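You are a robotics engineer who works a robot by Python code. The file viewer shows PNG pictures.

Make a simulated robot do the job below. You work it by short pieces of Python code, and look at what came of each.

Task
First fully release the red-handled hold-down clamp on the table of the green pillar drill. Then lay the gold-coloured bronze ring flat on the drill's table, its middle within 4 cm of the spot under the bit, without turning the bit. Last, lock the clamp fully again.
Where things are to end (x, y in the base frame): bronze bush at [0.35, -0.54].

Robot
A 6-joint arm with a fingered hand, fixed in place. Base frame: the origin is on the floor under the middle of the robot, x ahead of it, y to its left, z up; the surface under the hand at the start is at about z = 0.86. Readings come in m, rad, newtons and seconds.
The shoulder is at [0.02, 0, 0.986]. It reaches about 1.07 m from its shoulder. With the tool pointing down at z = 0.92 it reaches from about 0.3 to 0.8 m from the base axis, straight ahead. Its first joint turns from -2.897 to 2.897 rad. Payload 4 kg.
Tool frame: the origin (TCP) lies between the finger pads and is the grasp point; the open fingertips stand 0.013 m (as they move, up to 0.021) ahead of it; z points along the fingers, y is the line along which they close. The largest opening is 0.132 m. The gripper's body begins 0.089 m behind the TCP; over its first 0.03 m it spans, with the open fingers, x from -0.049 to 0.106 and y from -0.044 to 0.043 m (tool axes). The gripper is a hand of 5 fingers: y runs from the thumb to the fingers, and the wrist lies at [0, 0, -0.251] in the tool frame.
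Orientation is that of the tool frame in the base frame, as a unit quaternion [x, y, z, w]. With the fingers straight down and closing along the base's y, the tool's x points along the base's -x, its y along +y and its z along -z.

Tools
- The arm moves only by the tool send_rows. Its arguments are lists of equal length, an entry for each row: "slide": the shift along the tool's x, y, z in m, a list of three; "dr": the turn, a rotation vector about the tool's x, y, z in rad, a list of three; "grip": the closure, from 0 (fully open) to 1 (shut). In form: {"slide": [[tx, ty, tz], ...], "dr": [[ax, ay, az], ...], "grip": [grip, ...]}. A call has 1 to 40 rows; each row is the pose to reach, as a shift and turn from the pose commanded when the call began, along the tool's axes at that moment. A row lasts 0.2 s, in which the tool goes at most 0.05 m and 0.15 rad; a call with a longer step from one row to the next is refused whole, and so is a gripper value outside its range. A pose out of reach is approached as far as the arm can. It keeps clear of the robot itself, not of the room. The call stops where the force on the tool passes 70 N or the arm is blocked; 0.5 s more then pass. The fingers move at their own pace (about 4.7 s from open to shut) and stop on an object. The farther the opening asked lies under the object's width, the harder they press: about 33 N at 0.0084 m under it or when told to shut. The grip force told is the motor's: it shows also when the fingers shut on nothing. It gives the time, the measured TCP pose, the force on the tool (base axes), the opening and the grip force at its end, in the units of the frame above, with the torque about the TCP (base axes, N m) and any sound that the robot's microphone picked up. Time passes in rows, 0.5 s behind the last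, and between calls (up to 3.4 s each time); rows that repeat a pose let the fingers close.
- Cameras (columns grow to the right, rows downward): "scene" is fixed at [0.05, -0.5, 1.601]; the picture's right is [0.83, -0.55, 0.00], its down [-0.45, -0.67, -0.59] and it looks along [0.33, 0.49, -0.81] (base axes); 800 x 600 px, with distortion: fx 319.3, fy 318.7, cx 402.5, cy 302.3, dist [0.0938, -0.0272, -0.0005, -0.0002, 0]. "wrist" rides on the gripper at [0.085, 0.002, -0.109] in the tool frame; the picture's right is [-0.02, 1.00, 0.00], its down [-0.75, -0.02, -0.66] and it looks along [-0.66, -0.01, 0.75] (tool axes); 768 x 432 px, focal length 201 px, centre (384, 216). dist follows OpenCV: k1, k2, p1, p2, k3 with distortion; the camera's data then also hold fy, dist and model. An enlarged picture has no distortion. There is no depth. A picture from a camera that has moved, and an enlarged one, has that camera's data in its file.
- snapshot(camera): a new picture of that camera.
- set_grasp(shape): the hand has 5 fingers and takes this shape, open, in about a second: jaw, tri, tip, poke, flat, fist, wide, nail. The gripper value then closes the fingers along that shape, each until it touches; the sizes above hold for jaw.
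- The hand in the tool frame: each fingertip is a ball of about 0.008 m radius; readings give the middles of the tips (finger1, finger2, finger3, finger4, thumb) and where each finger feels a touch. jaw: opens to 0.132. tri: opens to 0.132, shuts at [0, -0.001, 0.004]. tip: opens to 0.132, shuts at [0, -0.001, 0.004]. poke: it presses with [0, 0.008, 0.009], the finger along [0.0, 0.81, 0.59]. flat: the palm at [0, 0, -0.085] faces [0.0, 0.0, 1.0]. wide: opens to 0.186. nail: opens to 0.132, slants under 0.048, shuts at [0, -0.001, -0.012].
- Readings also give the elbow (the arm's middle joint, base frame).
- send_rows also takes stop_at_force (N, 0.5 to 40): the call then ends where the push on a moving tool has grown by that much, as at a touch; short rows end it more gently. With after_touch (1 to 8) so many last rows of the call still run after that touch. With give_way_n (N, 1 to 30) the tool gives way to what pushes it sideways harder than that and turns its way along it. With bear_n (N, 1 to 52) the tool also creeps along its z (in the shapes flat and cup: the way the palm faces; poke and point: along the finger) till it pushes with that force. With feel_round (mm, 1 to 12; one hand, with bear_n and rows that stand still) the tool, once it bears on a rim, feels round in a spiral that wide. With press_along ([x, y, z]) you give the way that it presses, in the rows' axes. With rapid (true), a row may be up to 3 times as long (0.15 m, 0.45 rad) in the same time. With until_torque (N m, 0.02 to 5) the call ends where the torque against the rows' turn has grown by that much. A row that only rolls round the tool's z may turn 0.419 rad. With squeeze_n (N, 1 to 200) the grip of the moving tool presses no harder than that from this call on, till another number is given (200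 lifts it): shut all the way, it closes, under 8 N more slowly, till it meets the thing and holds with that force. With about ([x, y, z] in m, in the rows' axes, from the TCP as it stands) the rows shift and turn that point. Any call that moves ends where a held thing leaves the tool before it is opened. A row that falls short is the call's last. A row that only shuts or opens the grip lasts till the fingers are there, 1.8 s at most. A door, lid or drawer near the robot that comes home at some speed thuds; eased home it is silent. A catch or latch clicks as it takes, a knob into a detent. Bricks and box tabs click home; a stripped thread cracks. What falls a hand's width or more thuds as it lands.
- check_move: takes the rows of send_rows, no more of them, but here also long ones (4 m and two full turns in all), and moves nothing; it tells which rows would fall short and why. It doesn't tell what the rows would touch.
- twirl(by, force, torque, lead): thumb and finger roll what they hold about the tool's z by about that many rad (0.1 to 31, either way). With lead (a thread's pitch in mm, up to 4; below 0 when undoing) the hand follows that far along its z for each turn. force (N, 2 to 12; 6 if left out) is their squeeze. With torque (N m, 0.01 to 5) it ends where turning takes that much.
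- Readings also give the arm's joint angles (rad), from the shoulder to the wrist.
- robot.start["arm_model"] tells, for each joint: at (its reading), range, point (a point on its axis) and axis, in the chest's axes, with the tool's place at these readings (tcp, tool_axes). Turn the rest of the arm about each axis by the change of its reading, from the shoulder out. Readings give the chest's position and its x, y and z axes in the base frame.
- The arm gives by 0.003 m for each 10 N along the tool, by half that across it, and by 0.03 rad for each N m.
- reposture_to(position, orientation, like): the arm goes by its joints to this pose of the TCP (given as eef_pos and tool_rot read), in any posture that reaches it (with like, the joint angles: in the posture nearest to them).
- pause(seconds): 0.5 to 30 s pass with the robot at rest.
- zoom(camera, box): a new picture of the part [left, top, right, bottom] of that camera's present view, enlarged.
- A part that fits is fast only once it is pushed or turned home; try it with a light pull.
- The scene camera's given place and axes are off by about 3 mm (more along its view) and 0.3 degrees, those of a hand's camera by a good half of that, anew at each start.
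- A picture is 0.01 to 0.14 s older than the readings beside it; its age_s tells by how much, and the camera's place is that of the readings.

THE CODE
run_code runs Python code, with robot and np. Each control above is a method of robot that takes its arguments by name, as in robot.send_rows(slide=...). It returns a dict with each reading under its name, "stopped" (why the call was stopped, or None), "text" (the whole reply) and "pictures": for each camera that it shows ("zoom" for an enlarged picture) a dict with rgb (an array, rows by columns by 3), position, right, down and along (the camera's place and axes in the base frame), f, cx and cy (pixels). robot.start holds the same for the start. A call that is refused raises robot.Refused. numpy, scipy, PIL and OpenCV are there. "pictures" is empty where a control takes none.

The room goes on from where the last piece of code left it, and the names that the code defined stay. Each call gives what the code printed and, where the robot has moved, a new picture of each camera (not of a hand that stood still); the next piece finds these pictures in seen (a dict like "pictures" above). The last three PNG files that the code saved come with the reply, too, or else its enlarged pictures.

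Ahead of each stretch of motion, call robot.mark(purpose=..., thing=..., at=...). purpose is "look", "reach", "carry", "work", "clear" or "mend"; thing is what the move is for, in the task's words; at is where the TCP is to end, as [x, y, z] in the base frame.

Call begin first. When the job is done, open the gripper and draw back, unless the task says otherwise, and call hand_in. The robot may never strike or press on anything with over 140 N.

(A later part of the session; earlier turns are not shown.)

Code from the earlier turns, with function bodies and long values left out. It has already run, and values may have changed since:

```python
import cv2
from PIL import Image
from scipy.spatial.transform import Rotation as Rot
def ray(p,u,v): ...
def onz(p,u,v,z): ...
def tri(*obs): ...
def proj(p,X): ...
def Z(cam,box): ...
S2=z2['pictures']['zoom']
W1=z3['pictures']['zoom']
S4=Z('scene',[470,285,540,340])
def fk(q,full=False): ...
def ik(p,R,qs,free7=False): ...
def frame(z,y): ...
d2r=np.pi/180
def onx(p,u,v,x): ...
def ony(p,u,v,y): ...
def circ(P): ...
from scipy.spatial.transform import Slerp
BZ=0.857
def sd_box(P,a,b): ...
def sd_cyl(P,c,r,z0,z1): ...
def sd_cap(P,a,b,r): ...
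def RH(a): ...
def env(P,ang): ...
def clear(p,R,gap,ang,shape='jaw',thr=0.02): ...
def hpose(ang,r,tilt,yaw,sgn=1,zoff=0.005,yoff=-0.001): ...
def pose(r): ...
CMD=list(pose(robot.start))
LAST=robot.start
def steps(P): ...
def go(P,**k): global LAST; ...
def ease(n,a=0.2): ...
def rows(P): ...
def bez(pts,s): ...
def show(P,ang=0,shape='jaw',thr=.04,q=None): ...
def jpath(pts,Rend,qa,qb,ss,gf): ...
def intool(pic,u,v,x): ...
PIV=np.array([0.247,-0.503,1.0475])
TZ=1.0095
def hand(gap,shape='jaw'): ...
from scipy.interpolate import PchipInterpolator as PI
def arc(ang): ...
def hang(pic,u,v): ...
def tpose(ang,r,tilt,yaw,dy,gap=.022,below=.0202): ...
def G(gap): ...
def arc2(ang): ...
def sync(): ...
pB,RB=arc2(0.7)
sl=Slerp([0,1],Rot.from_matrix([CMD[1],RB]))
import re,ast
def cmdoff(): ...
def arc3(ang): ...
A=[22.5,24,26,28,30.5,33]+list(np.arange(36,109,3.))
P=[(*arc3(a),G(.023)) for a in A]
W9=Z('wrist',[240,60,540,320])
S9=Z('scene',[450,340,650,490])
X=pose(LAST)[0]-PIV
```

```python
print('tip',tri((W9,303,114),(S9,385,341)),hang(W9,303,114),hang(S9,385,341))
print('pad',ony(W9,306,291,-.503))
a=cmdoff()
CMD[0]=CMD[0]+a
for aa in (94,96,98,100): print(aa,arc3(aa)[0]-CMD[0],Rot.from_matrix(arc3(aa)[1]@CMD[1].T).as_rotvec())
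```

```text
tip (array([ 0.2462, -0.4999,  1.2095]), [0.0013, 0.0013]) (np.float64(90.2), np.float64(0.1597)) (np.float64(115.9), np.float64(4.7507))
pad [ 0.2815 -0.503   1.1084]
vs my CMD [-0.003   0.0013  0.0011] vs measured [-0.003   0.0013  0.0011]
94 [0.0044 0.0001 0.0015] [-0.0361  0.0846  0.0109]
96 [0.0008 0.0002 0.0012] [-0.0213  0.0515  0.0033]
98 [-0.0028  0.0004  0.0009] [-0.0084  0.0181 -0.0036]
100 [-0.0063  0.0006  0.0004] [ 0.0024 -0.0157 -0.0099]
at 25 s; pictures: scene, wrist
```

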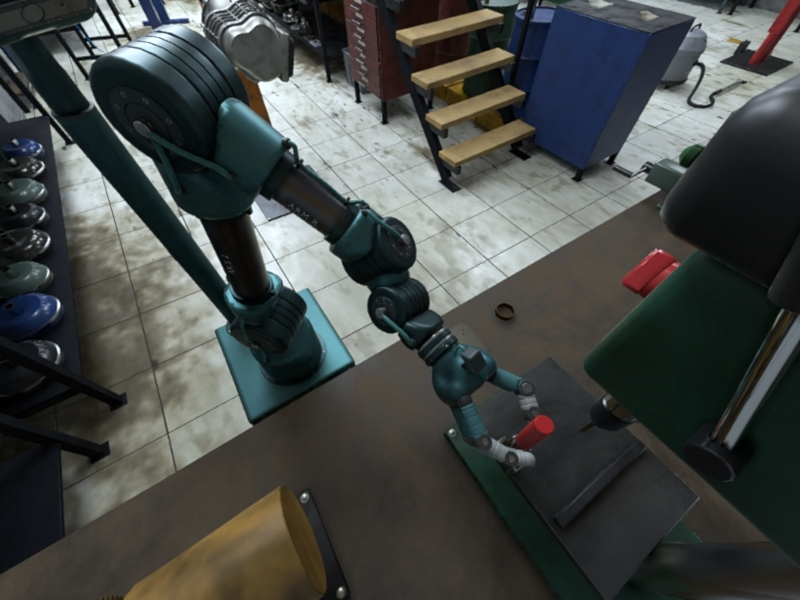

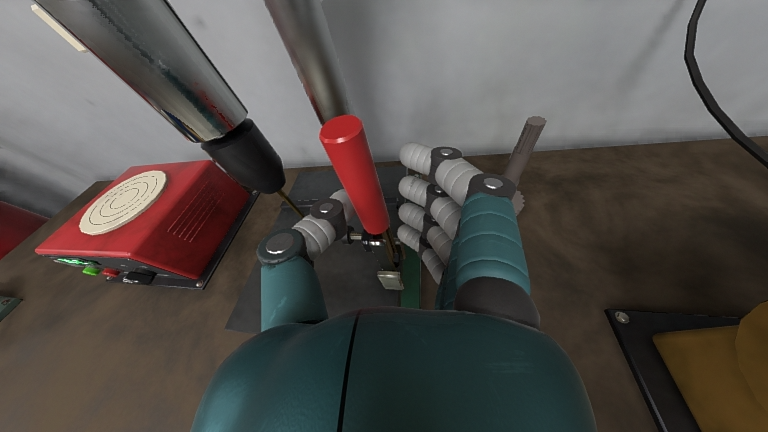

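```python
RING=np.array([0.563,-0.239,BZ+0.010])
def ringR(th,yaw): return Rot.from_rotvec([0,0,yaw*d2r]).as_matrix()@frame([0,-np.sin(th*d2r),-np.cos(th*d2r)],[1,0,0])
Rr=ringR(42,30);pr=RING-Rr[:,2]*0.05+[0,0,0.03]
qr,e=ik(pr,Rr,[0.3,0.3,0,2,0.5,0.5,-1]);print(qr,e)
p0,R0=CMD
p1,R1=hpose(92,.102,7,-14,1,zoff=0.001,yoff=0)
sl=Slerp([0,1],Rot.from_matrix([R0,R1]))
Pa=[(p0+(p1-p0)*s,sl(s).as_matrix(),g) for s,g in ((.3,.78),(.7,.74),(1,.70))]
Pa+=[(p1-R1[:,2]*d,R1,g) for d,g in ((.006,.66),(.018,.62),(.036,.58))]
qa,e=ik(Pa[-1][0],R1,LAST['joint angles'])
save=list(CMD);CMD[:]=Pa[-1][:2]
t=(np.arange(29)+.5)/29;v=np.minimum(1,np.minimum(.55+t/.2,(1-t)/.15));ss=np.cumsum(v)/v.sum()
Pb=jpath([Pa[-1][0],Pa[-1][0]+[0.02,0.14,0.0],pr+[-0.07,0.01,0.17],pr],Rr,qa,qr,ss,lambda s:.58*max(0,1-s*1.3))
CMD[:]=save
P=Pa+Pb
show(P,ang=90)
print(robot.check_move(**rows(P))['text'])
```

```text
[ 0.0368  0.4182  0.      2.1387  0.6071  0.1138 -0.78  ] 4.890214701001203e-15
0 [ 0.237 -0.504  1.148] [ 0.8   0.05  0.    2.38  0.68 -0.45  2.21] 0.0 {'handle': -0.0048, 'carm': 0.0115, 'pad': 0.0195}
1 [ 0.241 -0.503  1.149] [ 0.78  0.05  0.    2.37  0.71 -0.44  2.18] 0.0 {'handle': 0.0013, 'carm': 0.0126, 'pad': 0.0206}
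2 [ 0.243 -0.502  1.15 ] [ 0.76  0.06  0.    2.37  0.74 -0.43  2.16] 0.0 {'handle': 0.0065, 'carm': 0.014, 'pad': 0.022}
3 [ 0.243 -0.496  1.151] [ 0.75  0.05  0.    2.38  0.75 -0.42  2.16] 0.0 {'handle': 0.0094, 'carm': 0.0174, 'pad': 0.0254}
4 [ 0.241 -0.485  1.154] [ 0.72  0.03  0.    2.4   0.77 -0.4   2.18] 0.0 {'handle': 0.0155, 'carm': 0.0219, 'pad': 0.0301}
5 [ 0.239 -0.467  1.158] [ 0.67 -0.01  0.    2.43  0.82 -0.37  2.21] 0.0 {'handle': 0.0279, 'carm': 0.0329}
6 [ 0.241 -0.457  1.158] [ 0.65 -0.03  0.    2.44  0.81 -0.36  2.13] 0.0 {'handle': 0.0292, 'carm': 0.0397}
7 [ 0.244 -0.444  1.158] [ 0.62 -0.05  0.    2.46  0.8  -0.35  2.04] 0.0 {'handle': 0.0325}
8 [ 0.249 -0.429  1.157] [ 0.59 -0.08  0.    2.48  0.8  -0.33  1.93] 0.0 {'handle': 0.0373}
9 [ 0.256 -0.414  1.155] [ 0.55 -0.11  0.    2.5   0.79 -0.31  1.82] 0.0 {}
10 [ 0.264 -0.398  1.153] [ 0.51 -0.14  0.    2.52  0.78 -0.29  1.7 ] 0.0 {}
11 [ 0.273 -0.383  1.151] [ 0.47 -0.16  0.    2.53  0.77 -0.27  1.59] 0.0 {}
12 [ 0.284 -0.369  1.148] [ 0.43 -0.17  0.    2.54  0.77 -0.26  1.48] 0.0 {}
13 [ 0.295 -0.354  1.144] [ 0.38 -0.18  0.    2.55  0.76 -0.24  1.36] 0.0 {}
14 [ 0.308 -0.341  1.139] [ 0.34 -0.18  0.    2.55  0.75 -0.22  1.25] 0.0 {}
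15 [ 0.321 -0.327  1.134] [ 0.3  -0.18  0.    2.55  0.74 -0.2   1.13] 0.0 {}
16 [ 0.334 -0.314  1.129] [ 0.26 -0.18  0.    2.54  0.73 -0.18  1.02] 0.0 {}
17 [ 0.349 -0.302  1.122] [ 0.23 -0.16  0.    2.53  0.73 -0.16  0.91] 0.0 {}
18 [ 0.363 -0.29   1.115] [ 0.19 -0.14  0.    2.52  0.72 -0.14  0.79] 0.0 {}
19 [ 0.378 -0.279  1.108] [ 0.16 -0.12  0.    2.51  0.71 -0.13  0.68] 0.0 {}
20 [ 0.393 -0.269  1.099] [ 0.14 -0.09  0.    2.49  0.7  -0.11  0.57] 0.0 {}
21 [ 0.408 -0.259  1.09 ] [ 0.11 -0.06  0.    2.47  0.69 -0.09  0.45] 0.0 {}
22 [ 0.424 -0.25   1.08 ] [ 0.09 -0.02  0.    2.44  0.69 -0.07  0.34] 0.0 {}
23 [ 0.439 -0.242  1.069] [ 0.07  0.01  0.    2.42  0.68 -0.05  0.22] 0.0 {}
24 [ 0.453 -0.234  1.057] [ 0.06  0.05  0.    2.39  0.67 -0.03  0.11] 0.0 {}
25 [ 0.468 -0.228  1.044] [ 0.05  0.1   0.    2.36  0.66 -0.01 -0.  ] 0.0 {}
26 [ 0.482 -0.222  1.031] [ 0.04  0.14  0.    2.33  0.65  0.01 -0.12] 0.0 {}
27 [ 0.495 -0.218  1.017] [ 0.03  0.19  0.    2.3   0.65  0.02 -0.23] 0.0 {}
28 [ 0.507 -0.214  1.001] [ 0.03  0.23  0.    2.27  0.64  0.04 -0.34] 0.0 {}
29 [ 0.519 -0.211  0.985] [ 0.03  0.28  0.    2.23  0.63  0.06 -0.46] 0.0 {}
30 [ 0.53  -0.21   0.968] [ 0.03  0.33  0.    2.2   0.62  0.08 -0.57] 0.0 {}
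31 [ 0.537 -0.209  0.954] [ 0.03  0.37  0.    2.17  0.62  0.09 -0.66] 0.0 {}
32 [ 0.542 -0.21   0.943] [ 0.03  0.4   0.    2.15  0.61  0.11 -0.73] 0.0 {}
33 [ 0.545 -0.21   0.936] [ 0.04  0.41  0.    2.14  0.61  0.11 -0.77] 0.0 {}
34 [ 0.546 -0.21   0.934] [ 0.04  0.42  0.    2.14  0.61  0.11 -0.78] 0.0 {}
(np.float64(0.020307178302435464), 0.13579693764234343) 0.13609340679370527
every row is in reach
fingertips at the last pose, as now bent (base frame): [[0.551, -0.182, 0.904], [0.559, -0.197, 0.919], [0.569, -0.212, 0.935], [0.578, -0.227, 0.95], [0.523, -0.227, 0.929]]
at 25 s; pictures: scene, wrist
```

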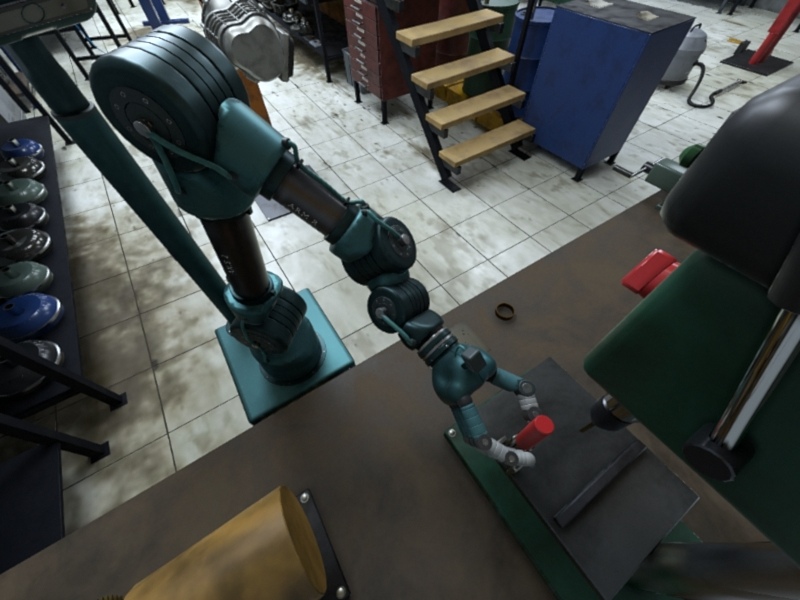

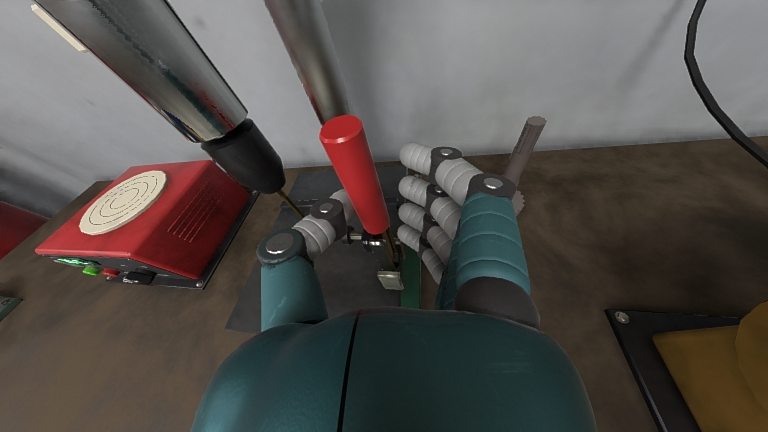

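```python
robot.mark(purpose='clear',thing='red-handled hold-down clamp',at=P[5][0].tolist())
r=go(P[:6])
assert not r['stopped']
robot.mark(purpose='reach',thing='gold-coloured bronze ring',at=RING.tolist())
r=go(P[6:])
assert not r['stopped']
LAST=robot.set_grasp(shape='tip');print(LAST['text'])
W11=Z('wrist',[300,70,500,220]);S11=Z('scene',[450,250,650,480])
```

```text
time_s: 27.0
eef_pos: [0.2412, -0.467, 1.16]
tool_rot: [0.582, -0.527, 0.47, 0.403]
wrist_force: [0.3, 0.6, 0.5]
torque: [0.03, -0.01, 0.01]
finger_gap: 0.0515
finger_force: 0.1
shape: jaw
fingertips: [[0.0361, 0.0361, 0.0063], [0.0117, 0.0357, 0.0062], [-0.0121, 0.0347, 0.0048], [-0.0346, 0.035, 0.0052], [-0.0004, -0.0355, 0.0033]]
joint angles: [0.656, 0.0, 0.0, 2.423, 0.833, -0.368, 2.208]
elbow: [0.0511, -0.022, 1.4384]
joints allow a turn about the tool's z of: [0.698, -5.061]
chest position: [0.0001, -0.0002, 0.9849]
chest axes: [[1.0, 0.0, 0.0], [0.0, 1.0, 0.0], [0.0, 0.0, 1.0]]
err [0.0024 0.0004 0.0018] [-0.0056  0.0077 -0.0025]
time_s: 33.1
eef_pos: [0.5465, -0.2111, 0.9308]
tool_rot: [0.466, 0.809, -0.181, 0.309]
wrist_force: [-0.5, 0.2, -0.4]
torque: [0.02, 0.03, 0.0]
finger_gap: 0.1315
finger_force: 0.1
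shape: jaw
fingertips: [[0.0352, 0.0745, 0.0052], [0.0118, 0.0748, 0.0049], [-0.0125, 0.0744, 0.0049], [-0.0352, 0.074, 0.0056], [0.0001, -0.0772, 0.0026]]
joint angles: [0.038, 0.426, 0.0, 2.138, 0.609, 0.11, -0.78]
elbow: [0.2473, -0.0099, 1.3851]
joints allow a turn about the tool's z of: [3.665, -2.094]
chest position: [0.0001, -0.0002, 0.9849]
chest axes: [[1.0, 0.0, 0.0], [0.0, 1.0, 0.0], [0.0, 0.0, 1.0]]
err [ 0.0002 -0.0011 -0.0034] [-0.002   0.0045  0.0001]
time_s: 34.0
eef_pos: [0.5465, -0.2111, 0.9309]
tool_rot: [0.466, 0.809, -0.18, 0.309]
wrist_force: [0.1, 0.3, 0.5]
torque: [0.0, -0.05, -0.02]
finger_gap: 0.1319
finger_force: 0.1
shape: tip
fingertips: [[0.0356, 0.0992, -0.0092], [0.0118, 0.0748, 0.0049], [-0.0125, 0.0744, 0.0049], [-0.0355, 0.0983, -0.0091], [0.0001, -0.0772, 0.0026]]
joint angles: [0.038, 0.426, 0.0, 2.138, 0.607, 0.11, -0.778]
elbow: [0.2431, -0.0096, 1.3807]
chest position: [0.0001, -0.0002, 0.9849]
chest axes: [[1.0, 0.0, 0.0], [0.0, 1.0, 0.0], [0.0, 0.0, 1.0]]
at 34 s; pictures: scene, wrist, 056_zoom.png, 057_zoom.png
```

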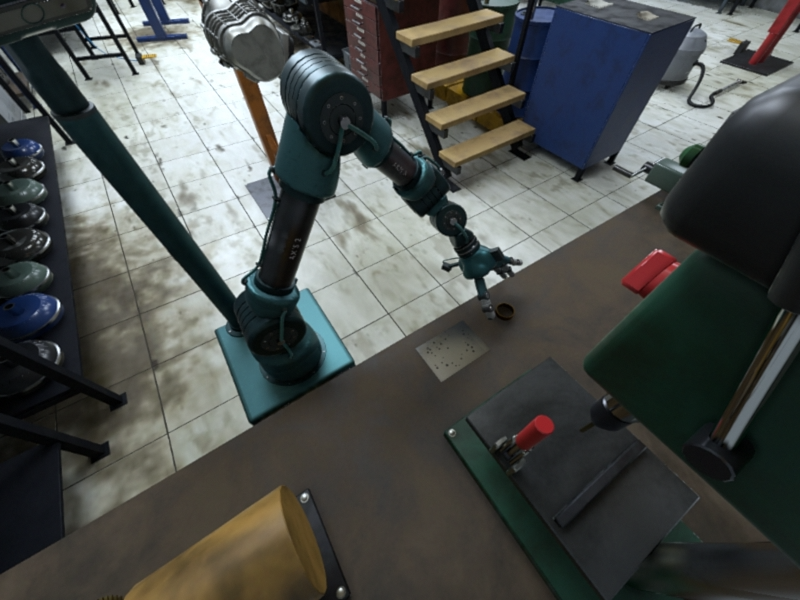

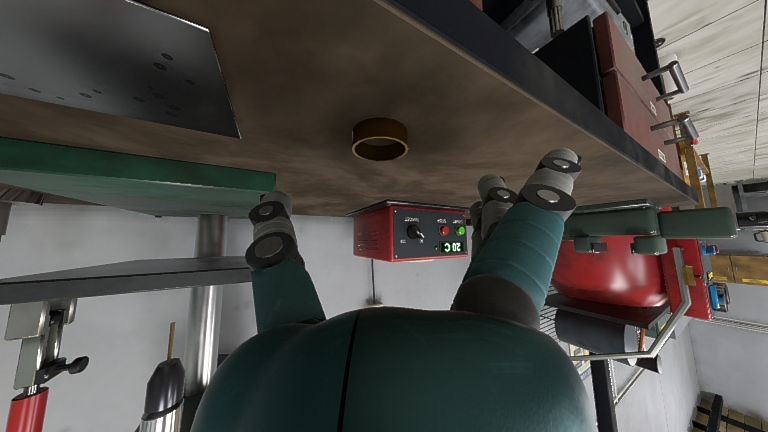

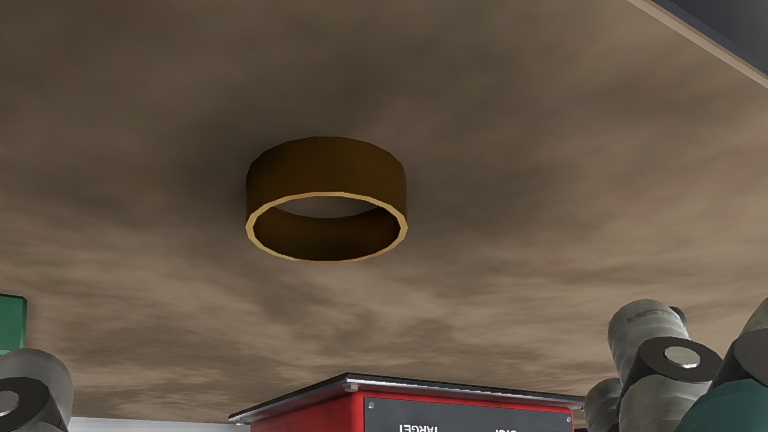

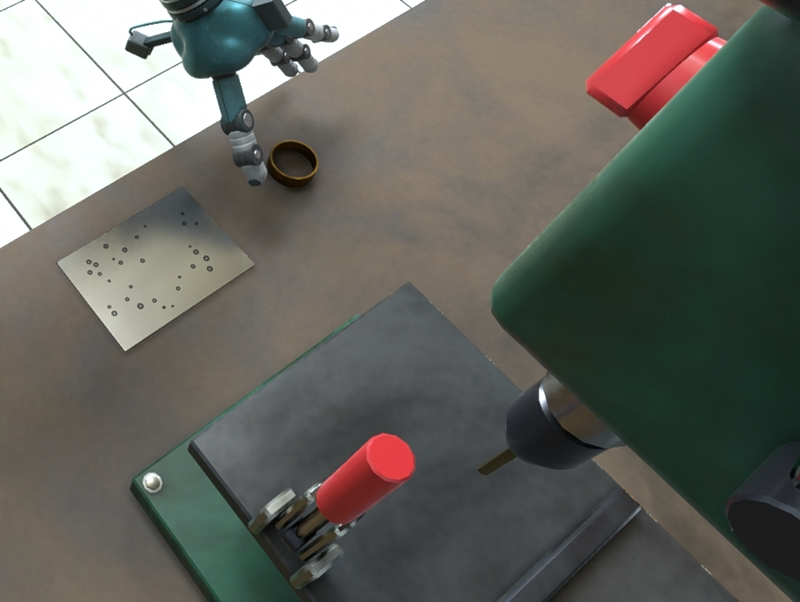

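```python
for z in (0.871,0.873,0.875,0.877,0.879):
    print(z,circ([onz(W11,u,v,z) for u,v in ((246,228),(408,228),(330,192),(325,262),(272,201),(385,202),(268,251),(385,252))]))
for z in (0.854,0.856,0.858,0.86):
    print(z,circ([onz(W11,u,v,z) for u,v in ((247,174),(328,136),(406,174),(276,146),(378,146))]), onz(W11,328,136,z))
print(tri((S4,408,273),(W1,680,258),(W11,327,229)))
Wc=robot.snapshot(camera='wrist')['pictures']['wrist']
print('plate corner',tri((S2,191,80),(W1,609,154),(Wc,241,138)),tri((S2,122,3),(W1,752,152),(Wc,210,29)))
W12=Z('wrist',[0,240,260,432])
```

```text
0.871 (array([ 0.567 , -0.2534]), np.float64(0.02621012558571282))
0.873 (array([ 0.5649, -0.2496]), np.float64(0.025594864421726524))
0.875 (array([ 0.5629, -0.2459]), np.float64(0.02497960325774122))
0.877 (array([ 0.5609, -0.2421]), np.float64(0.024364342093757704))
0.879 (array([ 0.5588, -0.2383]), np.float64(0.02374908092977377))
0.854 (array([ 0.5672, -0.254 ]), np.float64(0.026571218085709555)) [ 0.555  -0.2303  0.854 ]
0.856 (array([ 0.5655, -0.2508]), np.float64(0.026051233387374105)) [ 0.5535 -0.2276  0.856 ]
0.858 (array([ 0.5638, -0.2477]), np.float64(0.02553124868900506)) [ 0.552  -0.2249  0.858 ]
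0.86 (array([ 0.5621, -0.2445]), np.float64(0.025011263990674545)) [ 0.5506 -0.2222  0.86  ]
(array([ 0.5595, -0.2396,  0.8768]), [0.0032, 0.0033, 0.0006])
plate corner (array([ 0.4505, -0.3033,  0.8621]), [0.0023, 0.0029, 0.002]) (array([ 0.451 , -0.1958,  0.8621]), [0.0025, 0.0032, 0.002])
at 34 s; pictures: 060_zoom.png
```

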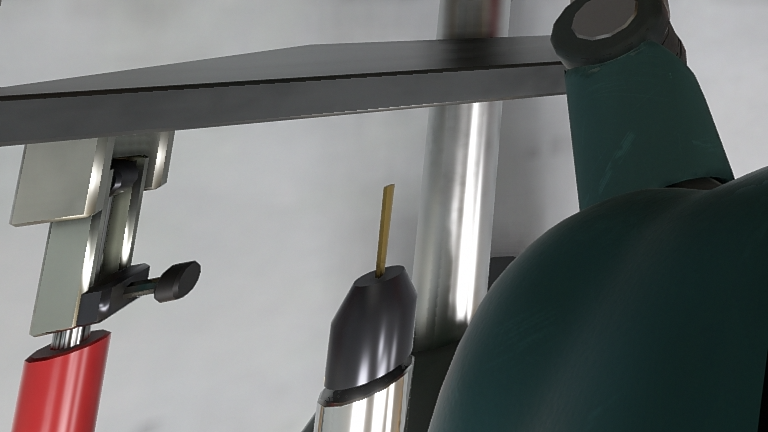

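```python
BZ=0.861;RING=np.array([0.5605,-0.241,BZ+0.0115])
_hand=hand
def hand(gap,shape='jaw'):
    if shape=='jaw': return _hand(gap,'jaw')
    A=_hand(gap,'jaw');out=[A[16:48],A[64:]]
    for x in (.0355,-.0355):
        out.append(np.array([[x,.099*(1-s)+.037*s,-.009*(1-s)-.09*s,.008+.003*s] for s in np.linspace(0,1,10)]))
    return np.vstack(out)
F2=np.array([.012,.031,.005]);TH=np.array([0,-.033,.003])
def pinch(c,th,yaw):
    R=ringR(th,yaw)@frame(np.array([0,0,1.])-(F2-TH)*(F2-TH)[2]/((F2-TH)@(F2-TH)),F2-TH).T
    return np.array(c)-R@((F2+TH)/2),R
pk,Rk=pinch(RING,45,28)
print(pk,Rk,clear(pk,Rk,.049,90,'tip',.05))
print((np.array([[.0356,.099,-.009],F2,[-.012,.031,.005],TH,[.106,0,-.105],[.106,0,-.089]])@Rk.T+pk)-[0,0,BZ])
for c in ([.35,-.54],[.355,-.535],[.358,-.53]):
  for yaw in (-10,0,10):
    p,R=pinch([*c,TZ+.0115],45,yaw);print(c,yaw,ik(p,R,[.7,.3,0,2,.6,.2,-1])[0].round(2),clear(p,R,.065,90,'tip',.04))
a=cmdoff();CMD[0]=CMD[0]+a
sl=Slerp([0,1],Rot.from_matrix([CMD[1],Rk]))
pe=pk+[0,0,.02]
P=[(bez([CMD[0],pe+[0,0,.015],pe],s),sl(s).as_matrix(),G(.066)*min(1,(i+1)/11)) for i,s in enumerate(ease(12,.25))]
r=go(P)
W13=Z('wrist',[284,120,484,240])
```

```text
[ 0.561  -0.2424  0.8796] [[-0.1655  0.9186  0.3589]
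 [ 0.7037  0.365  -0.6096]
 [-0.691   0.1516 -0.7068]] {'bench': 0.0025}
[[ 0.6428 -0.1757  0.0154]
 [ 0.5893 -0.2257  0.0115]
 [ 0.5932 -0.2426  0.0281]
 [ 0.5317 -0.2563  0.0115]
 [ 0.5057 -0.1038  0.0196]
 [ 0.5115 -0.1136  0.0083]]
[0.35, -0.54] -10 [ 0.7   0.4   0.    1.85  0.68  0.32 -0.76] {'table': 0.0013, 'bit': 0.0215, 'chuck': 0.006, 'cheek': 0.0176, 'carm': 0.0236, 'pad': 0.016}
[0.35, -0.54] 0 [ 0.76  0.35  0.    1.92  0.53  0.21 -0.88] {'table': 0.0013, 'bit': 0.0214, 'chuck': 0.0058, 'cheek': 0.0101, 'handle': 0.0388, 'carm': 0.0161, 'pad': 0.0083}
[0.35, -0.54] 10 [ 0.84  0.31  0.    1.98  0.36  0.13 -1.02] {'table': 0.0013, 'bit': 0.0212, 'chuck': 0.0055, 'cheek': 0.0045, 'handle': 0.0292, 'carm': 0.0105, 'pad': 0.0017}
[0.355, -0.535] -10 [ 0.68  0.4   0.    1.85  0.69  0.32 -0.76] {'table': 0.0013, 'bit': 0.0273, 'chuck': 0.0119, 'cheek': 0.0226, 'carm': 0.0287, 'pad': 0.0212}
[0.355, -0.535] 0 [ 0.74  0.35  0.    1.92  0.54  0.22 -0.87] {'table': 0.0013, 'bit': 0.0263, 'chuck': 0.011, 'cheek': 0.0151, 'carm': 0.0211, 'pad': 0.0132}
[0.355, -0.535] 10 [ 0.82  0.31  0.    1.98  0.37  0.13 -1.01] {'table': 0.0013, 'bit': 0.0252, 'chuck': 0.0101, 'cheek': 0.0095, 'handle': 0.0349, 'carm': 0.0155, 'pad': 0.0053}
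[0.358, -0.53] -10 [ 0.67  0.4   0.    1.85  0.69  0.33 -0.75] {'table': 0.0013, 'bit': 0.0328, 'chuck': 0.0171, 'cheek': 0.0256, 'carm': 0.0323, 'pad': 0.0251}
[0.358, -0.53] 0 [ 0.73  0.35  0.    1.93  0.55  0.22 -0.86] {'table': 0.0013, 'bit': 0.0315, 'chuck': 0.0159, 'cheek': 0.0181, 'carm': 0.0241, 'pad': 0.0162}
[0.358, -0.53] 10 [ 0.81  0.3   0.    1.99  0.38  0.13 -1.  ] {'table': 0.0013, 'bit': 0.03, 'chuck': 0.0145, 'cheek': 0.0125, 'handle': 0.0389, 'carm': 0.0185, 'pad': 0.0093}
vs my CMD [-0.0004 -0.0011 -0.0033] vs measured [-0.0006 -0.0001  0.0001]
time_s: 37.0
eef_pos: [0.5604, -0.2416, 0.9001]
tool_rot: [0.54, 0.75, -0.156, 0.349]
wrist_force: [-0.6, -0.2, 0.3]
torque: [0.02, 0.01, -0.02]
finger_gap: 0.0671
finger_force: 0.5
shape: tip
fingertips: [[0.0356, 0.0992, -0.0092], [0.0119, 0.041, 0.0053], [-0.0119, 0.0404, 0.0054], [-0.0348, 0.1013, -0.0108], [-0.0003, -0.0447, 0.0024]]
joint angles: [0.087, 0.52, 0.0, 2.131, 0.616, -0.026, -0.56]
elbow: [0.2801, -0.0239, 1.359]
joints allow a turn about the tool's z of: [3.491, -2.443]
chest position: [0.0001, -0.0002, 0.9849]
chest axes: [[1.0, 0.0, 0.0], [0.0, 1.0, 0.0], [0.0, 0.0, 1.0]]
err [-0.0006  0.0008  0.0005] [-0.0032  0.0083  0.0031]
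at 37 s; pictures: scene, wrist, 063_zoom.png
```

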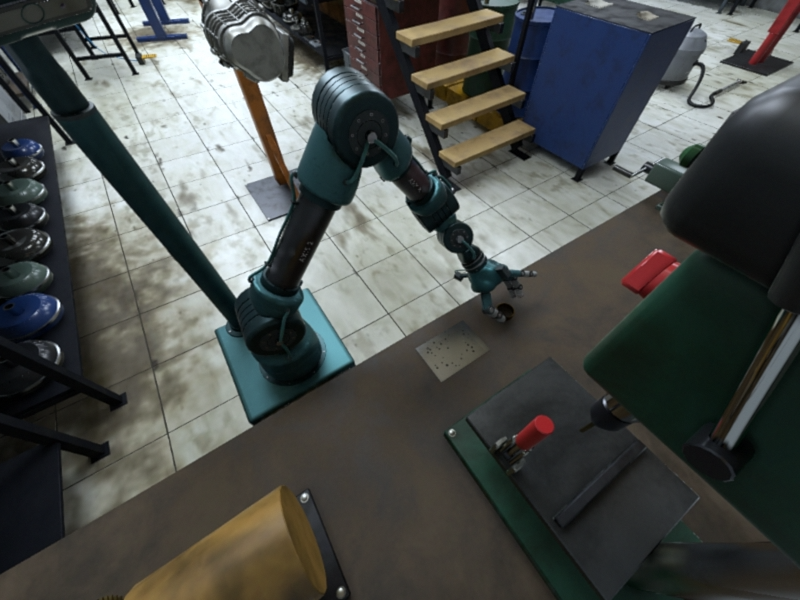

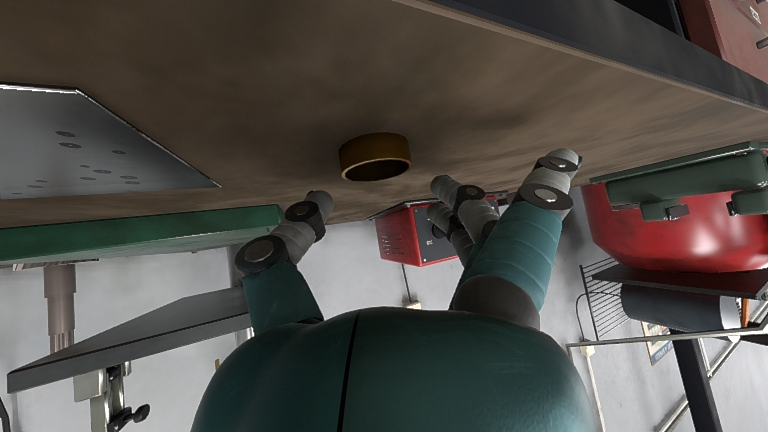

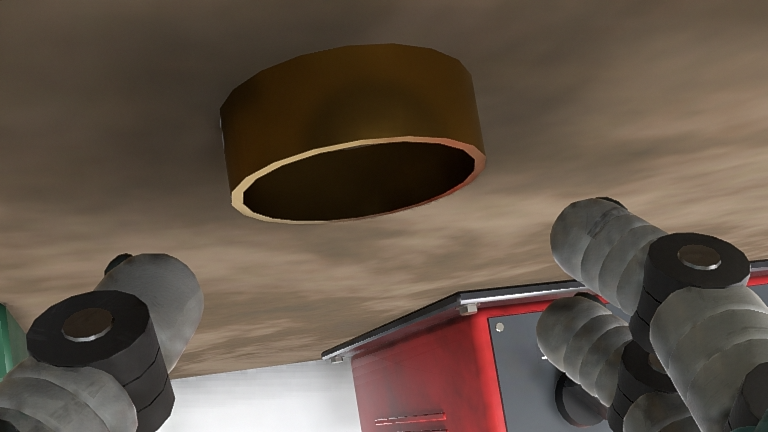

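```python
for z in (0.875,0.876,0.877,0.878,0.879):
    print(z,circ([onz(W13,u,v,z) for u,v in ((231,200),(486,157),(350,141),(365,218),(275,162),(440,136),(285,223),(450,194))]))
print(tri((W11,327,229),(W13,359,180)),tri((S4,408,273),(W13,359,180)))
S12=Z('scene',[465,265,555,335])
pc,Rc=pose(LAST);tips=np.array(LAST['fingertips'])@Rc.T+pc
im=S12['rgb'].copy()
for u,v in proj(S12,tips): cv2.circle(im,(int(u),int(v)),int(.008*S12['f']/.9),(255,0,0),1)
th=np.linspace(0,2*np.pi,40)
for u,v in proj(S12,np.c_[RING[0]+.0244*np.cos(th),RING[1]+.0244*np.sin(th),0*th+.877]): cv2.circle(im,(int(u),int(v)),1,(0,255,0),-1)
Image.fromarray(im).save('o1.png')
im=W13['rgb'].copy()
for (u,v),t in zip(proj(W13,tips),tips): cv2.circle(im,(int(u),int(v)),int(.008*W13['f']/((t-W13['position'])@W13['along'])),(255,0,0),1)
for zz in (.861,.877):
  for u,v in proj(W13,np.c_[RING[0]+.0244*np.cos(th),RING[1]+.0244*np.sin(th),0*th+zz]): cv2.circle(im,(int(u),int(v)),1,(0,255,0),-1)
Image.fromarray(im).save('o2.png')
```

```text
0.875 (array([ 0.5634, -0.2503]), np.float64(0.02604139489482876))
0.876 (array([ 0.5622, -0.2472]), np.float64(0.02545750711691914))
0.877 (array([ 0.561 , -0.2442]), np.float64(0.024873619339008207))
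0.878 (array([ 0.5598, -0.2412]), np.float64(0.024289731561093722))
0.879 (array([ 0.5586, -0.2382]), np.float64(0.02370584378318596))
(array([ 0.5593, -0.2397,  0.8773]), [0.0001, 0.0001]) (array([ 0.5594, -0.2378,  0.8786]), [0.0012, 0.0012])
at 37 s; pictures: o1.png, o2.png
```

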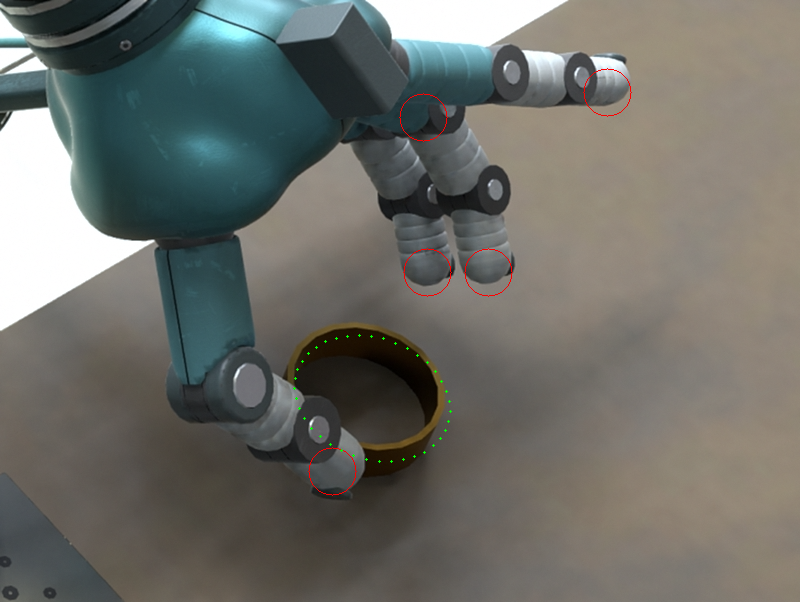

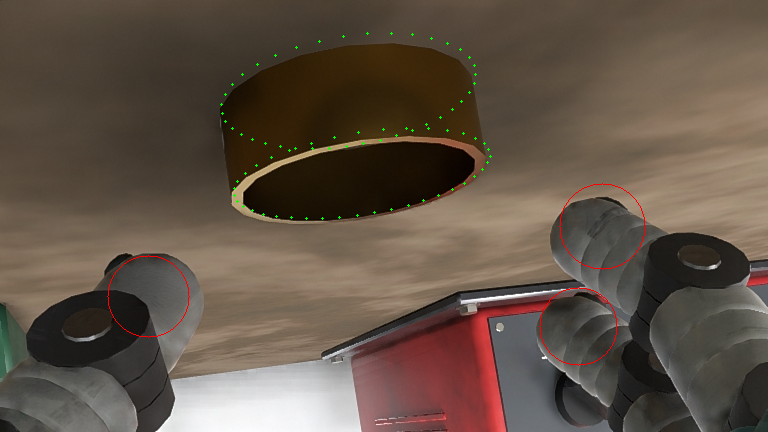

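```python
RING=np.array([0.5603,-0.2405,0.8712])
pk,Rk=pinch(RING,45,28)
P=[(CMD[0]+(pk-CMD[0])*s,Rk,G(.058)) for s in ease(6,.3)]
r=go(P,stop_at_force=2.5)
if not r['stopped']:
    r=go([(pk,Rk,G(.04))]*2,squeeze_n=9)
W13=Z('wrist',[304,130,464,240])
```

```text
time_s: 38.9
eef_pos: [0.5607, -0.242, 0.8806]
tool_rot: [0.54, 0.75, -0.156, 0.349]
wrist_force: [0.6, -0.1, 0.4]
torque: [0.0, 0.0, 0.04]
finger_gap: 0.0574
finger_force: 0.0
shape: tip
fingertips: [[0.0352, 0.1007, -0.0108], [0.0121, 0.0367, 0.0054], [-0.0118, 0.0372, 0.0054], [-0.0348, 0.1038, -0.0125], [0.0004, -0.039, 0.0032]]
touch: [-, -, -, -, [0.0054, -0.0443, 0.0145]]
joint angles: [0.089, 0.559, 0.0, 2.143, 0.618, -0.066, -0.532]
elbow: [0.2916, -0.0239, 1.3489]
joints allow a turn about the tool's z of: [3.491, -2.443]
chest position: [0.0001, -0.0002, 0.9849]
chest axes: [[1.0, 0.0, 0.0], [0.0, 1.0, 0.0], [0.0, 0.0, 1.0]]
stopped in row 6: the force on the tool changed by as much as was asked; the commanded pose now lies on the row's line, as far along as the tool got
err [-0.0001 -0.0001  0.0023] [-0.0032  0.0083  0.0031]
at 39 s; pictures: scene, wrist, 067_zoom.png
```

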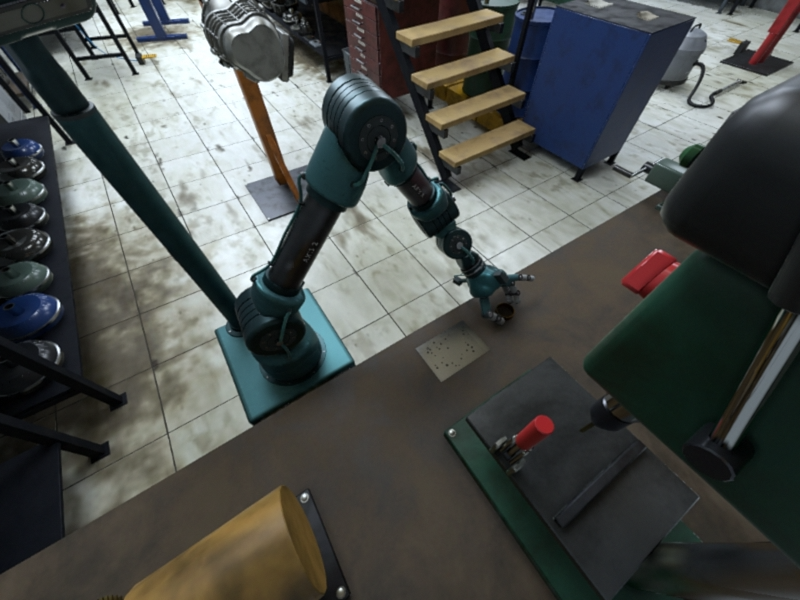

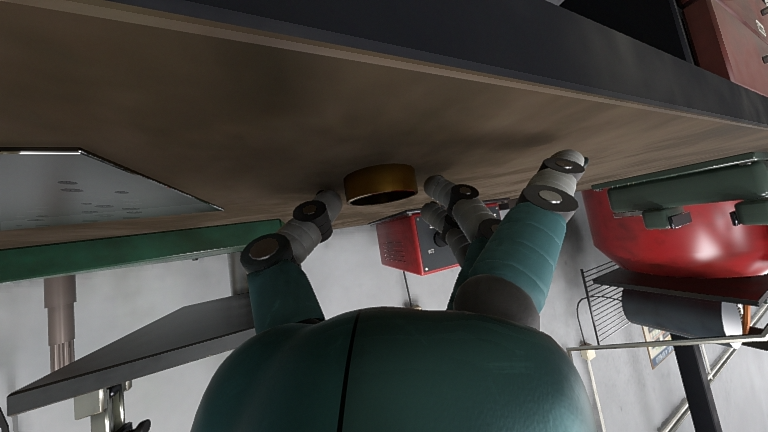

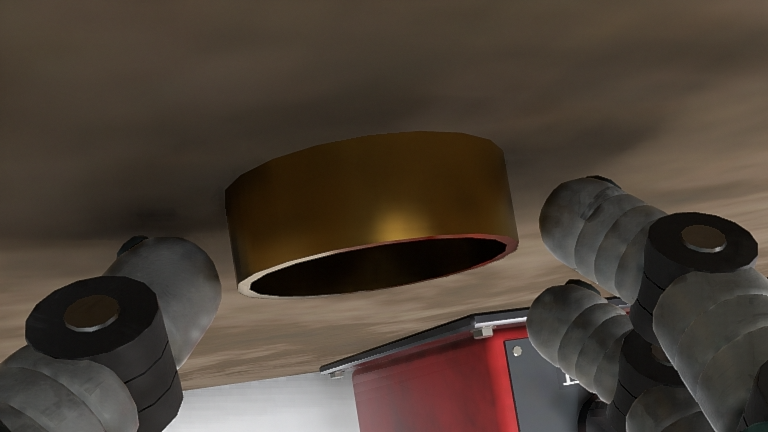

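```python
a=cmdoff();CMD[0]=CMD[0]+a;BZ=0.860
pk2=np.array([0.5607,-0.242,0.8797]);Rk2=CMD[1].copy()
P=[(CMD[0]+(pk2-CMD[0])*s,Rk2,G(.04)) for s in (.5,1,1)]
r=go(P,squeeze_n=9)
W13=Z('wrist',[304,130,464,240]);S12=Z('scene',[465,275,555,345])
```

```text
vs my CMD [-0.0006 -0.0003  0.0004] vs measured [-0.0006 -0.0003  0.0004]
time_s: 40.8
eef_pos: [0.5599, -0.2419, 0.8796]
tool_rot: [0.54, 0.749, -0.156, 0.35]
wrist_force: [-0.2, 0.4, -0.5]
torque: [0.02, -0.02, 0.04]
finger_gap: 0.0409
finger_force: 4.2
shape: tip
fingertips: [[0.0353, 0.0856, 0.0011], [0.0122, 0.0301, 0.0039], [-0.0121, 0.0228, 0.0035], [-0.0353, 0.0817, 0.0022], [0.0, -0.032, 0.0029]]
touch: [[0.0396, 0.0847, 0.0058], [0.0117, 0.0244, 0.0051], -, -, [0.0011, -0.0233, 0.0035]]
joint angles: [0.087, 0.559, 0.0, 2.147, 0.618, -0.07, -0.529]
elbow: [0.2916, -0.0239, 1.3489]
joints allow a turn about the tool's z of: [3.491, -2.443]
chest position: [0.0001, -0.0002, 0.9849]
chest axes: [[1.0, 0.0, 0.0], [0.0, 1.0, 0.0], [0.0, 0.0, 1.0]]
err [-0.0008  0.0001 -0.0001] [-0.0014 -0.0022 -0.0008]
at 41 s; pictures: scene, wrist, 071_zoom.png, 072_zoom.png
```

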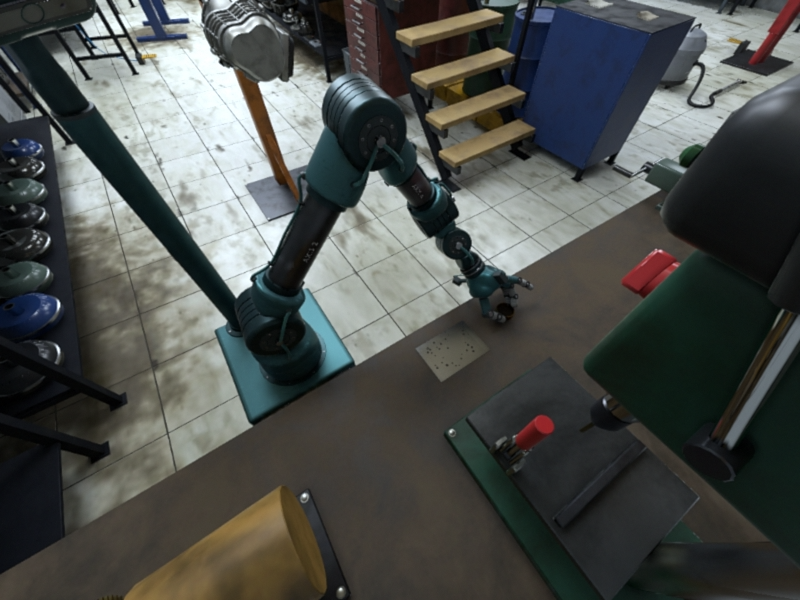

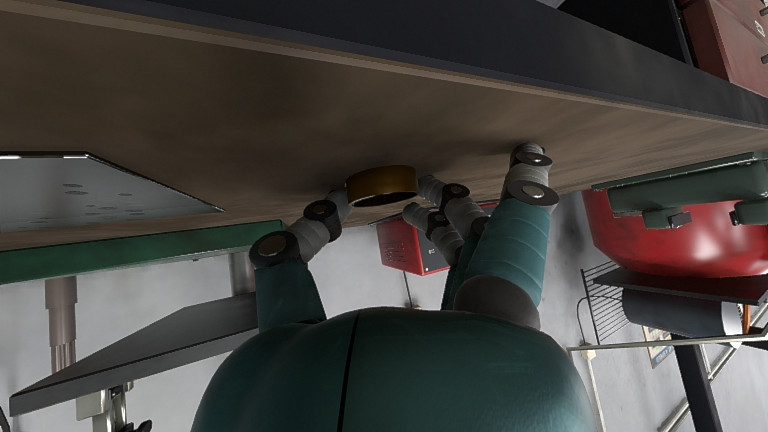

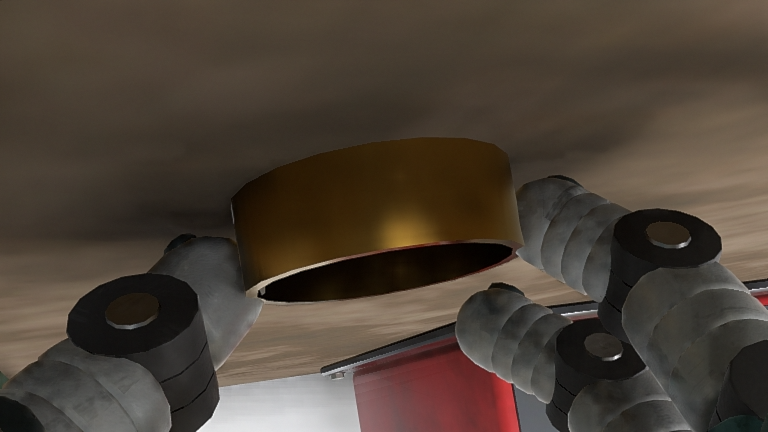

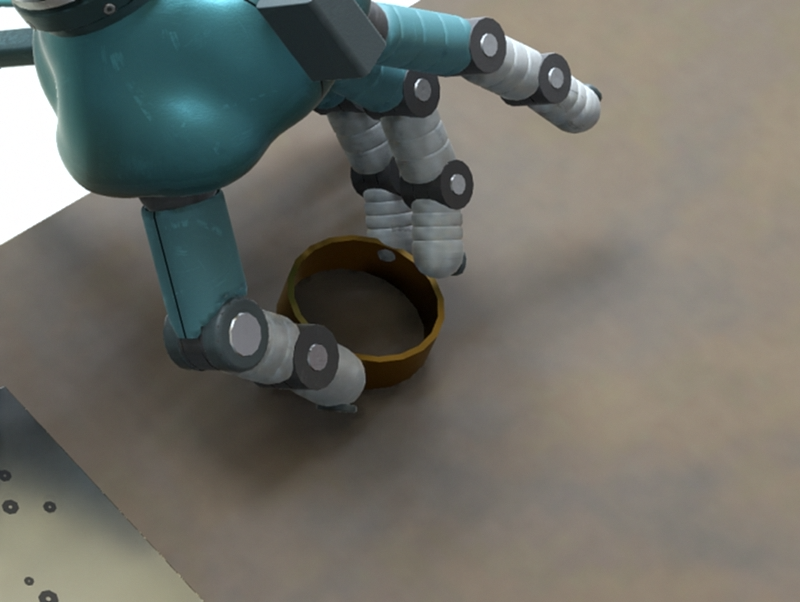

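```python
robot.mark(purpose='carry',thing='gold-coloured bronze ring',at=[0.355,-0.535,1.03])
gr=G(.04)
P=[(pk2+[0,0,h],Rk2,gr) for h in (.002,.007,.015,.025,.034,.04)]
r=go(P)
W14=Z('wrist',[304,130,464,240]);S12=Z('scene',[465,275,555,345])
```

```text
time_s: 42.5
eef_pos: [0.5609, -0.2425, 0.9197]
tool_rot: [0.54, 0.749, -0.156, 0.349]
wrist_force: [0.0, 0.1, -0.6]
torque: [-0.02, 0.01, 0.0]
finger_gap: 0.0401
finger_force: 4.0
shape: tip
fingertips: [[0.0346, 0.0916, -0.003], [0.0118, 0.0297, 0.0059], [-0.0121, 0.0228, 0.0035], [-0.0343, 0.0874, -0.0016], [0.0, -0.032, 0.0029]]
touch: [-, [0.0108, 0.0245, 0.005], -, -, [0.0016, -0.023, 0.0039]]
joint angles: [0.087, 0.482, 0.0, 2.115, 0.616, 0.019, -0.59]
elbow: [0.266, -0.0212, 1.3724]
joints allow a turn about the tool's z of: [3.491, -2.269]
chest position: [0.0001, -0.0002, 0.9849]
chest axes: [[1.0, 0.0, 0.0], [0.0, 1.0, 0.0], [0.0, 0.0, 1.0]]
err [ 0.0002 -0.0005 -0.    ] [-0.0003 -0.0007 -0.0011]
at 43 s; pictures: scene, wrist, 075_zoom.png, 076_zoom.png
```

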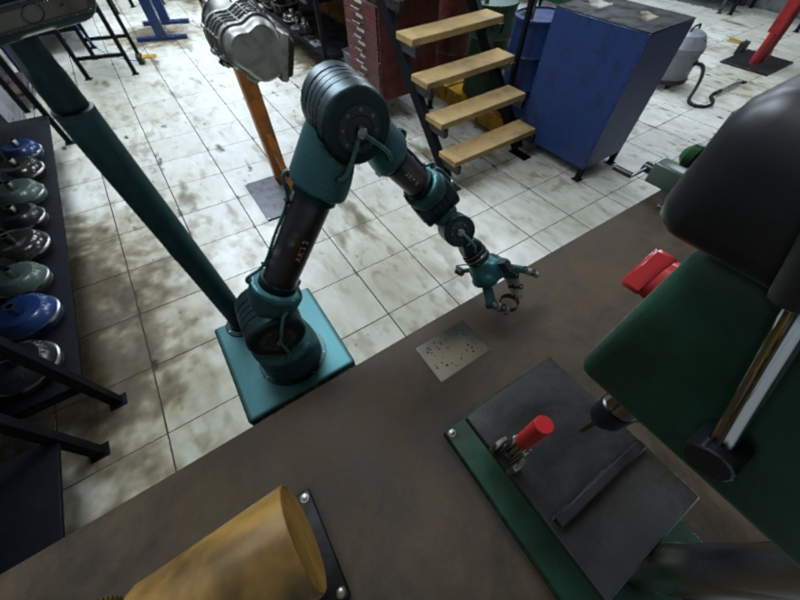

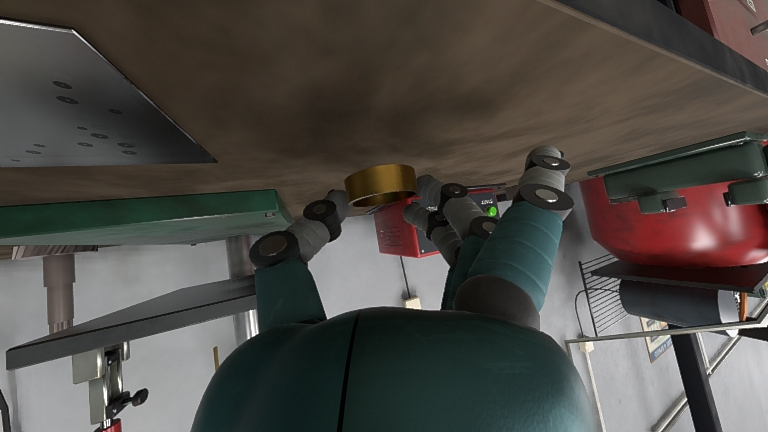

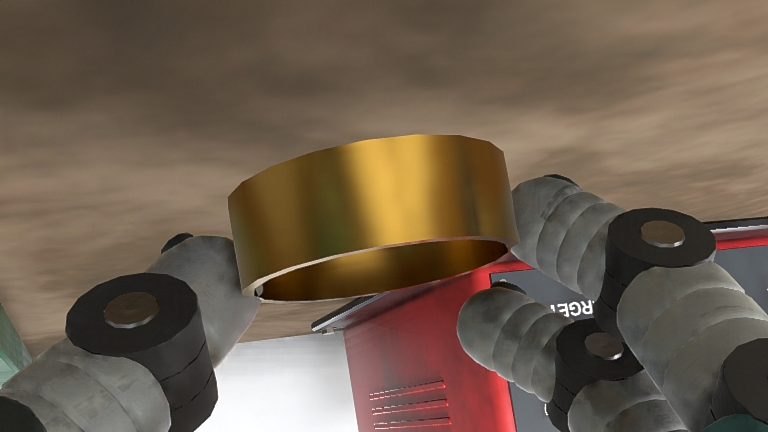

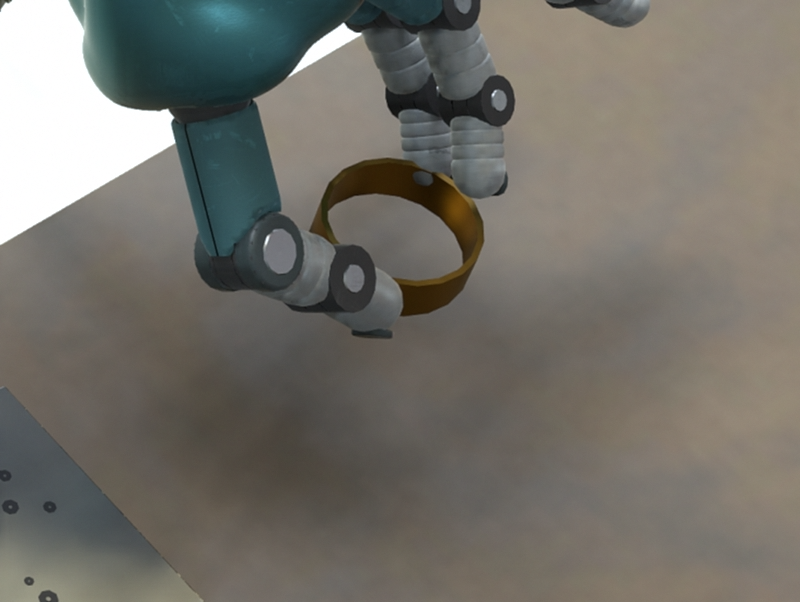

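```python
RC=(F2+TH)/2
def carry(c,dyaw):
    R=Rot.from_rotvec([0,0,dyaw*d2r]).as_matrix()@Rk2
    return np.array(c)-R@RC,R
c0=CMD[0]+Rk2@RC;hgt=(pk2+Rk2@RC)[2]-BZ;print(c0,hgt)
ce=np.array([0.356,-0.529,TZ+hgt+.008])
P=[(*carry(bez([c0,c0+[-.03,-.02,.13],[0.38,-0.33,1.065],ce+[0.005,.08,.012],ce],s),-36*min(1,s*1.15)),gr) for s in ease(22,.25)]
show(P,ang=90,shape='tip')
print(robot.check_move(**rows(P))['text'])
```

```text
[ 0.5602 -0.2406  0.9126] 0.012575036616321977
0 [ 0.56  -0.242  0.923] [ 0.09  0.48  0.    2.12  0.62  0.03 -0.59] 0.0 {}
1 [ 0.558 -0.244  0.931] [ 0.09  0.46  0.    2.11  0.62  0.05 -0.6 ] 0.0 {}
2 [ 0.553 -0.247  0.944] [ 0.09  0.44  0.    2.1   0.64  0.08 -0.6 ] 0.0 {}
3 [ 0.545 -0.251  0.961] [ 0.09  0.41  0.    2.09  0.65  0.13 -0.61] 0.0 {}
4 [ 0.533 -0.259  0.98 ] [ 0.1   0.37  0.    2.09  0.67  0.17 -0.62] 0.0 {}
5 [ 0.516 -0.269  0.999] [ 0.12  0.33  0.    2.09  0.69  0.22 -0.63] 0.0 {}
6 [ 0.497 -0.282  1.015] [ 0.14  0.29  0.    2.09  0.7   0.25 -0.64] 0.0 {}
7 [ 0.478 -0.297  1.028] [ 0.17  0.26  0.    2.1   0.72  0.28 -0.65] 0.0 {}
8 [ 0.458 -0.313  1.038] [ 0.21  0.23  0.    2.1   0.72  0.3  -0.66] 0.0 {}
9 [ 0.44  -0.331  1.044] [ 0.26  0.21  0.    2.1   0.73  0.31 -0.68] 0.0 {}
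10 [ 0.423 -0.351  1.049] [ 0.3   0.2   0.    2.1   0.73  0.32 -0.69] 0.0 {}
11 [ 0.407 -0.371  1.052] [ 0.36  0.2   0.    2.09  0.72  0.32 -0.7 ] 0.0 {}
12 [ 0.393 -0.393  1.052] [ 0.41  0.21  0.    2.07  0.72  0.32 -0.71] 0.0 {'table': 0.0348}
13 [ 0.382 -0.415  1.052] [ 0.46  0.23  0.    2.05  0.72  0.32 -0.72] 0.0 {'table': 0.0262}
14 [ 0.373 -0.438  1.05 ] [ 0.51  0.25  0.    2.02  0.71  0.33 -0.72] 0.0 {'table': 0.0244}
15 [ 0.366 -0.461  1.048] [ 0.55  0.29  0.    1.98  0.72  0.33 -0.73] 0.0 {'table': 0.0219}
16 [ 0.361 -0.483  1.044] [ 0.59  0.32  0.    1.93  0.72  0.34 -0.73] 0.0 {'table': 0.0188}
17 [ 0.358 -0.501  1.042] [ 0.62  0.34  0.    1.91  0.71  0.34 -0.75] 0.0 {'table': 0.0161, 'bit': 0.036, 'pad': 0.0363}
18 [ 0.357 -0.514  1.04 ] [ 0.65  0.36  0.    1.89  0.69  0.33 -0.77] 0.0 {'table': 0.0141, 'bit': 0.0323, 'chuck': 0.0324, 'cheek': 0.0366, 'pad': 0.0281}
19 [ 0.356 -0.523  1.038] [ 0.67  0.37  0.    1.87  0.68  0.33 -0.78] 0.0 {'table': 0.0126, 'bit': 0.0313, 'chuck': 0.0232, 'cheek': 0.0347, 'pad': 0.0245}
20 [ 0.356 -0.529  1.037] [ 0.68  0.38  0.    1.86  0.68  0.32 -0.79] 0.0 {'table': 0.0118, 'bit': 0.0314, 'chuck': 0.0178, 'cheek': 0.0343, 'pad': 0.0224}
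21 [ 0.356 -0.53   1.037] [ 0.68  0.38  0.    1.86  0.67  0.32 -0.79] 0.0 {'table': 0.0115, 'bit': 0.0314, 'chuck': 0.0161, 'cheek': 0.0342, 'pad': 0.0218}
(np.float64(0.028214082376828382), 0.04367159018451763) 0.04367159018451776
every row is in reach
fingertips at the last pose, as now bent (base frame): [[0.452, -0.526, 1.028], [0.386, -0.533, 1.028], [0.372, -0.546, 1.045], [0.429, -0.574, 1.074], [0.324, -0.524, 1.03]]
at 43 s; pictures: scene, wrist
```

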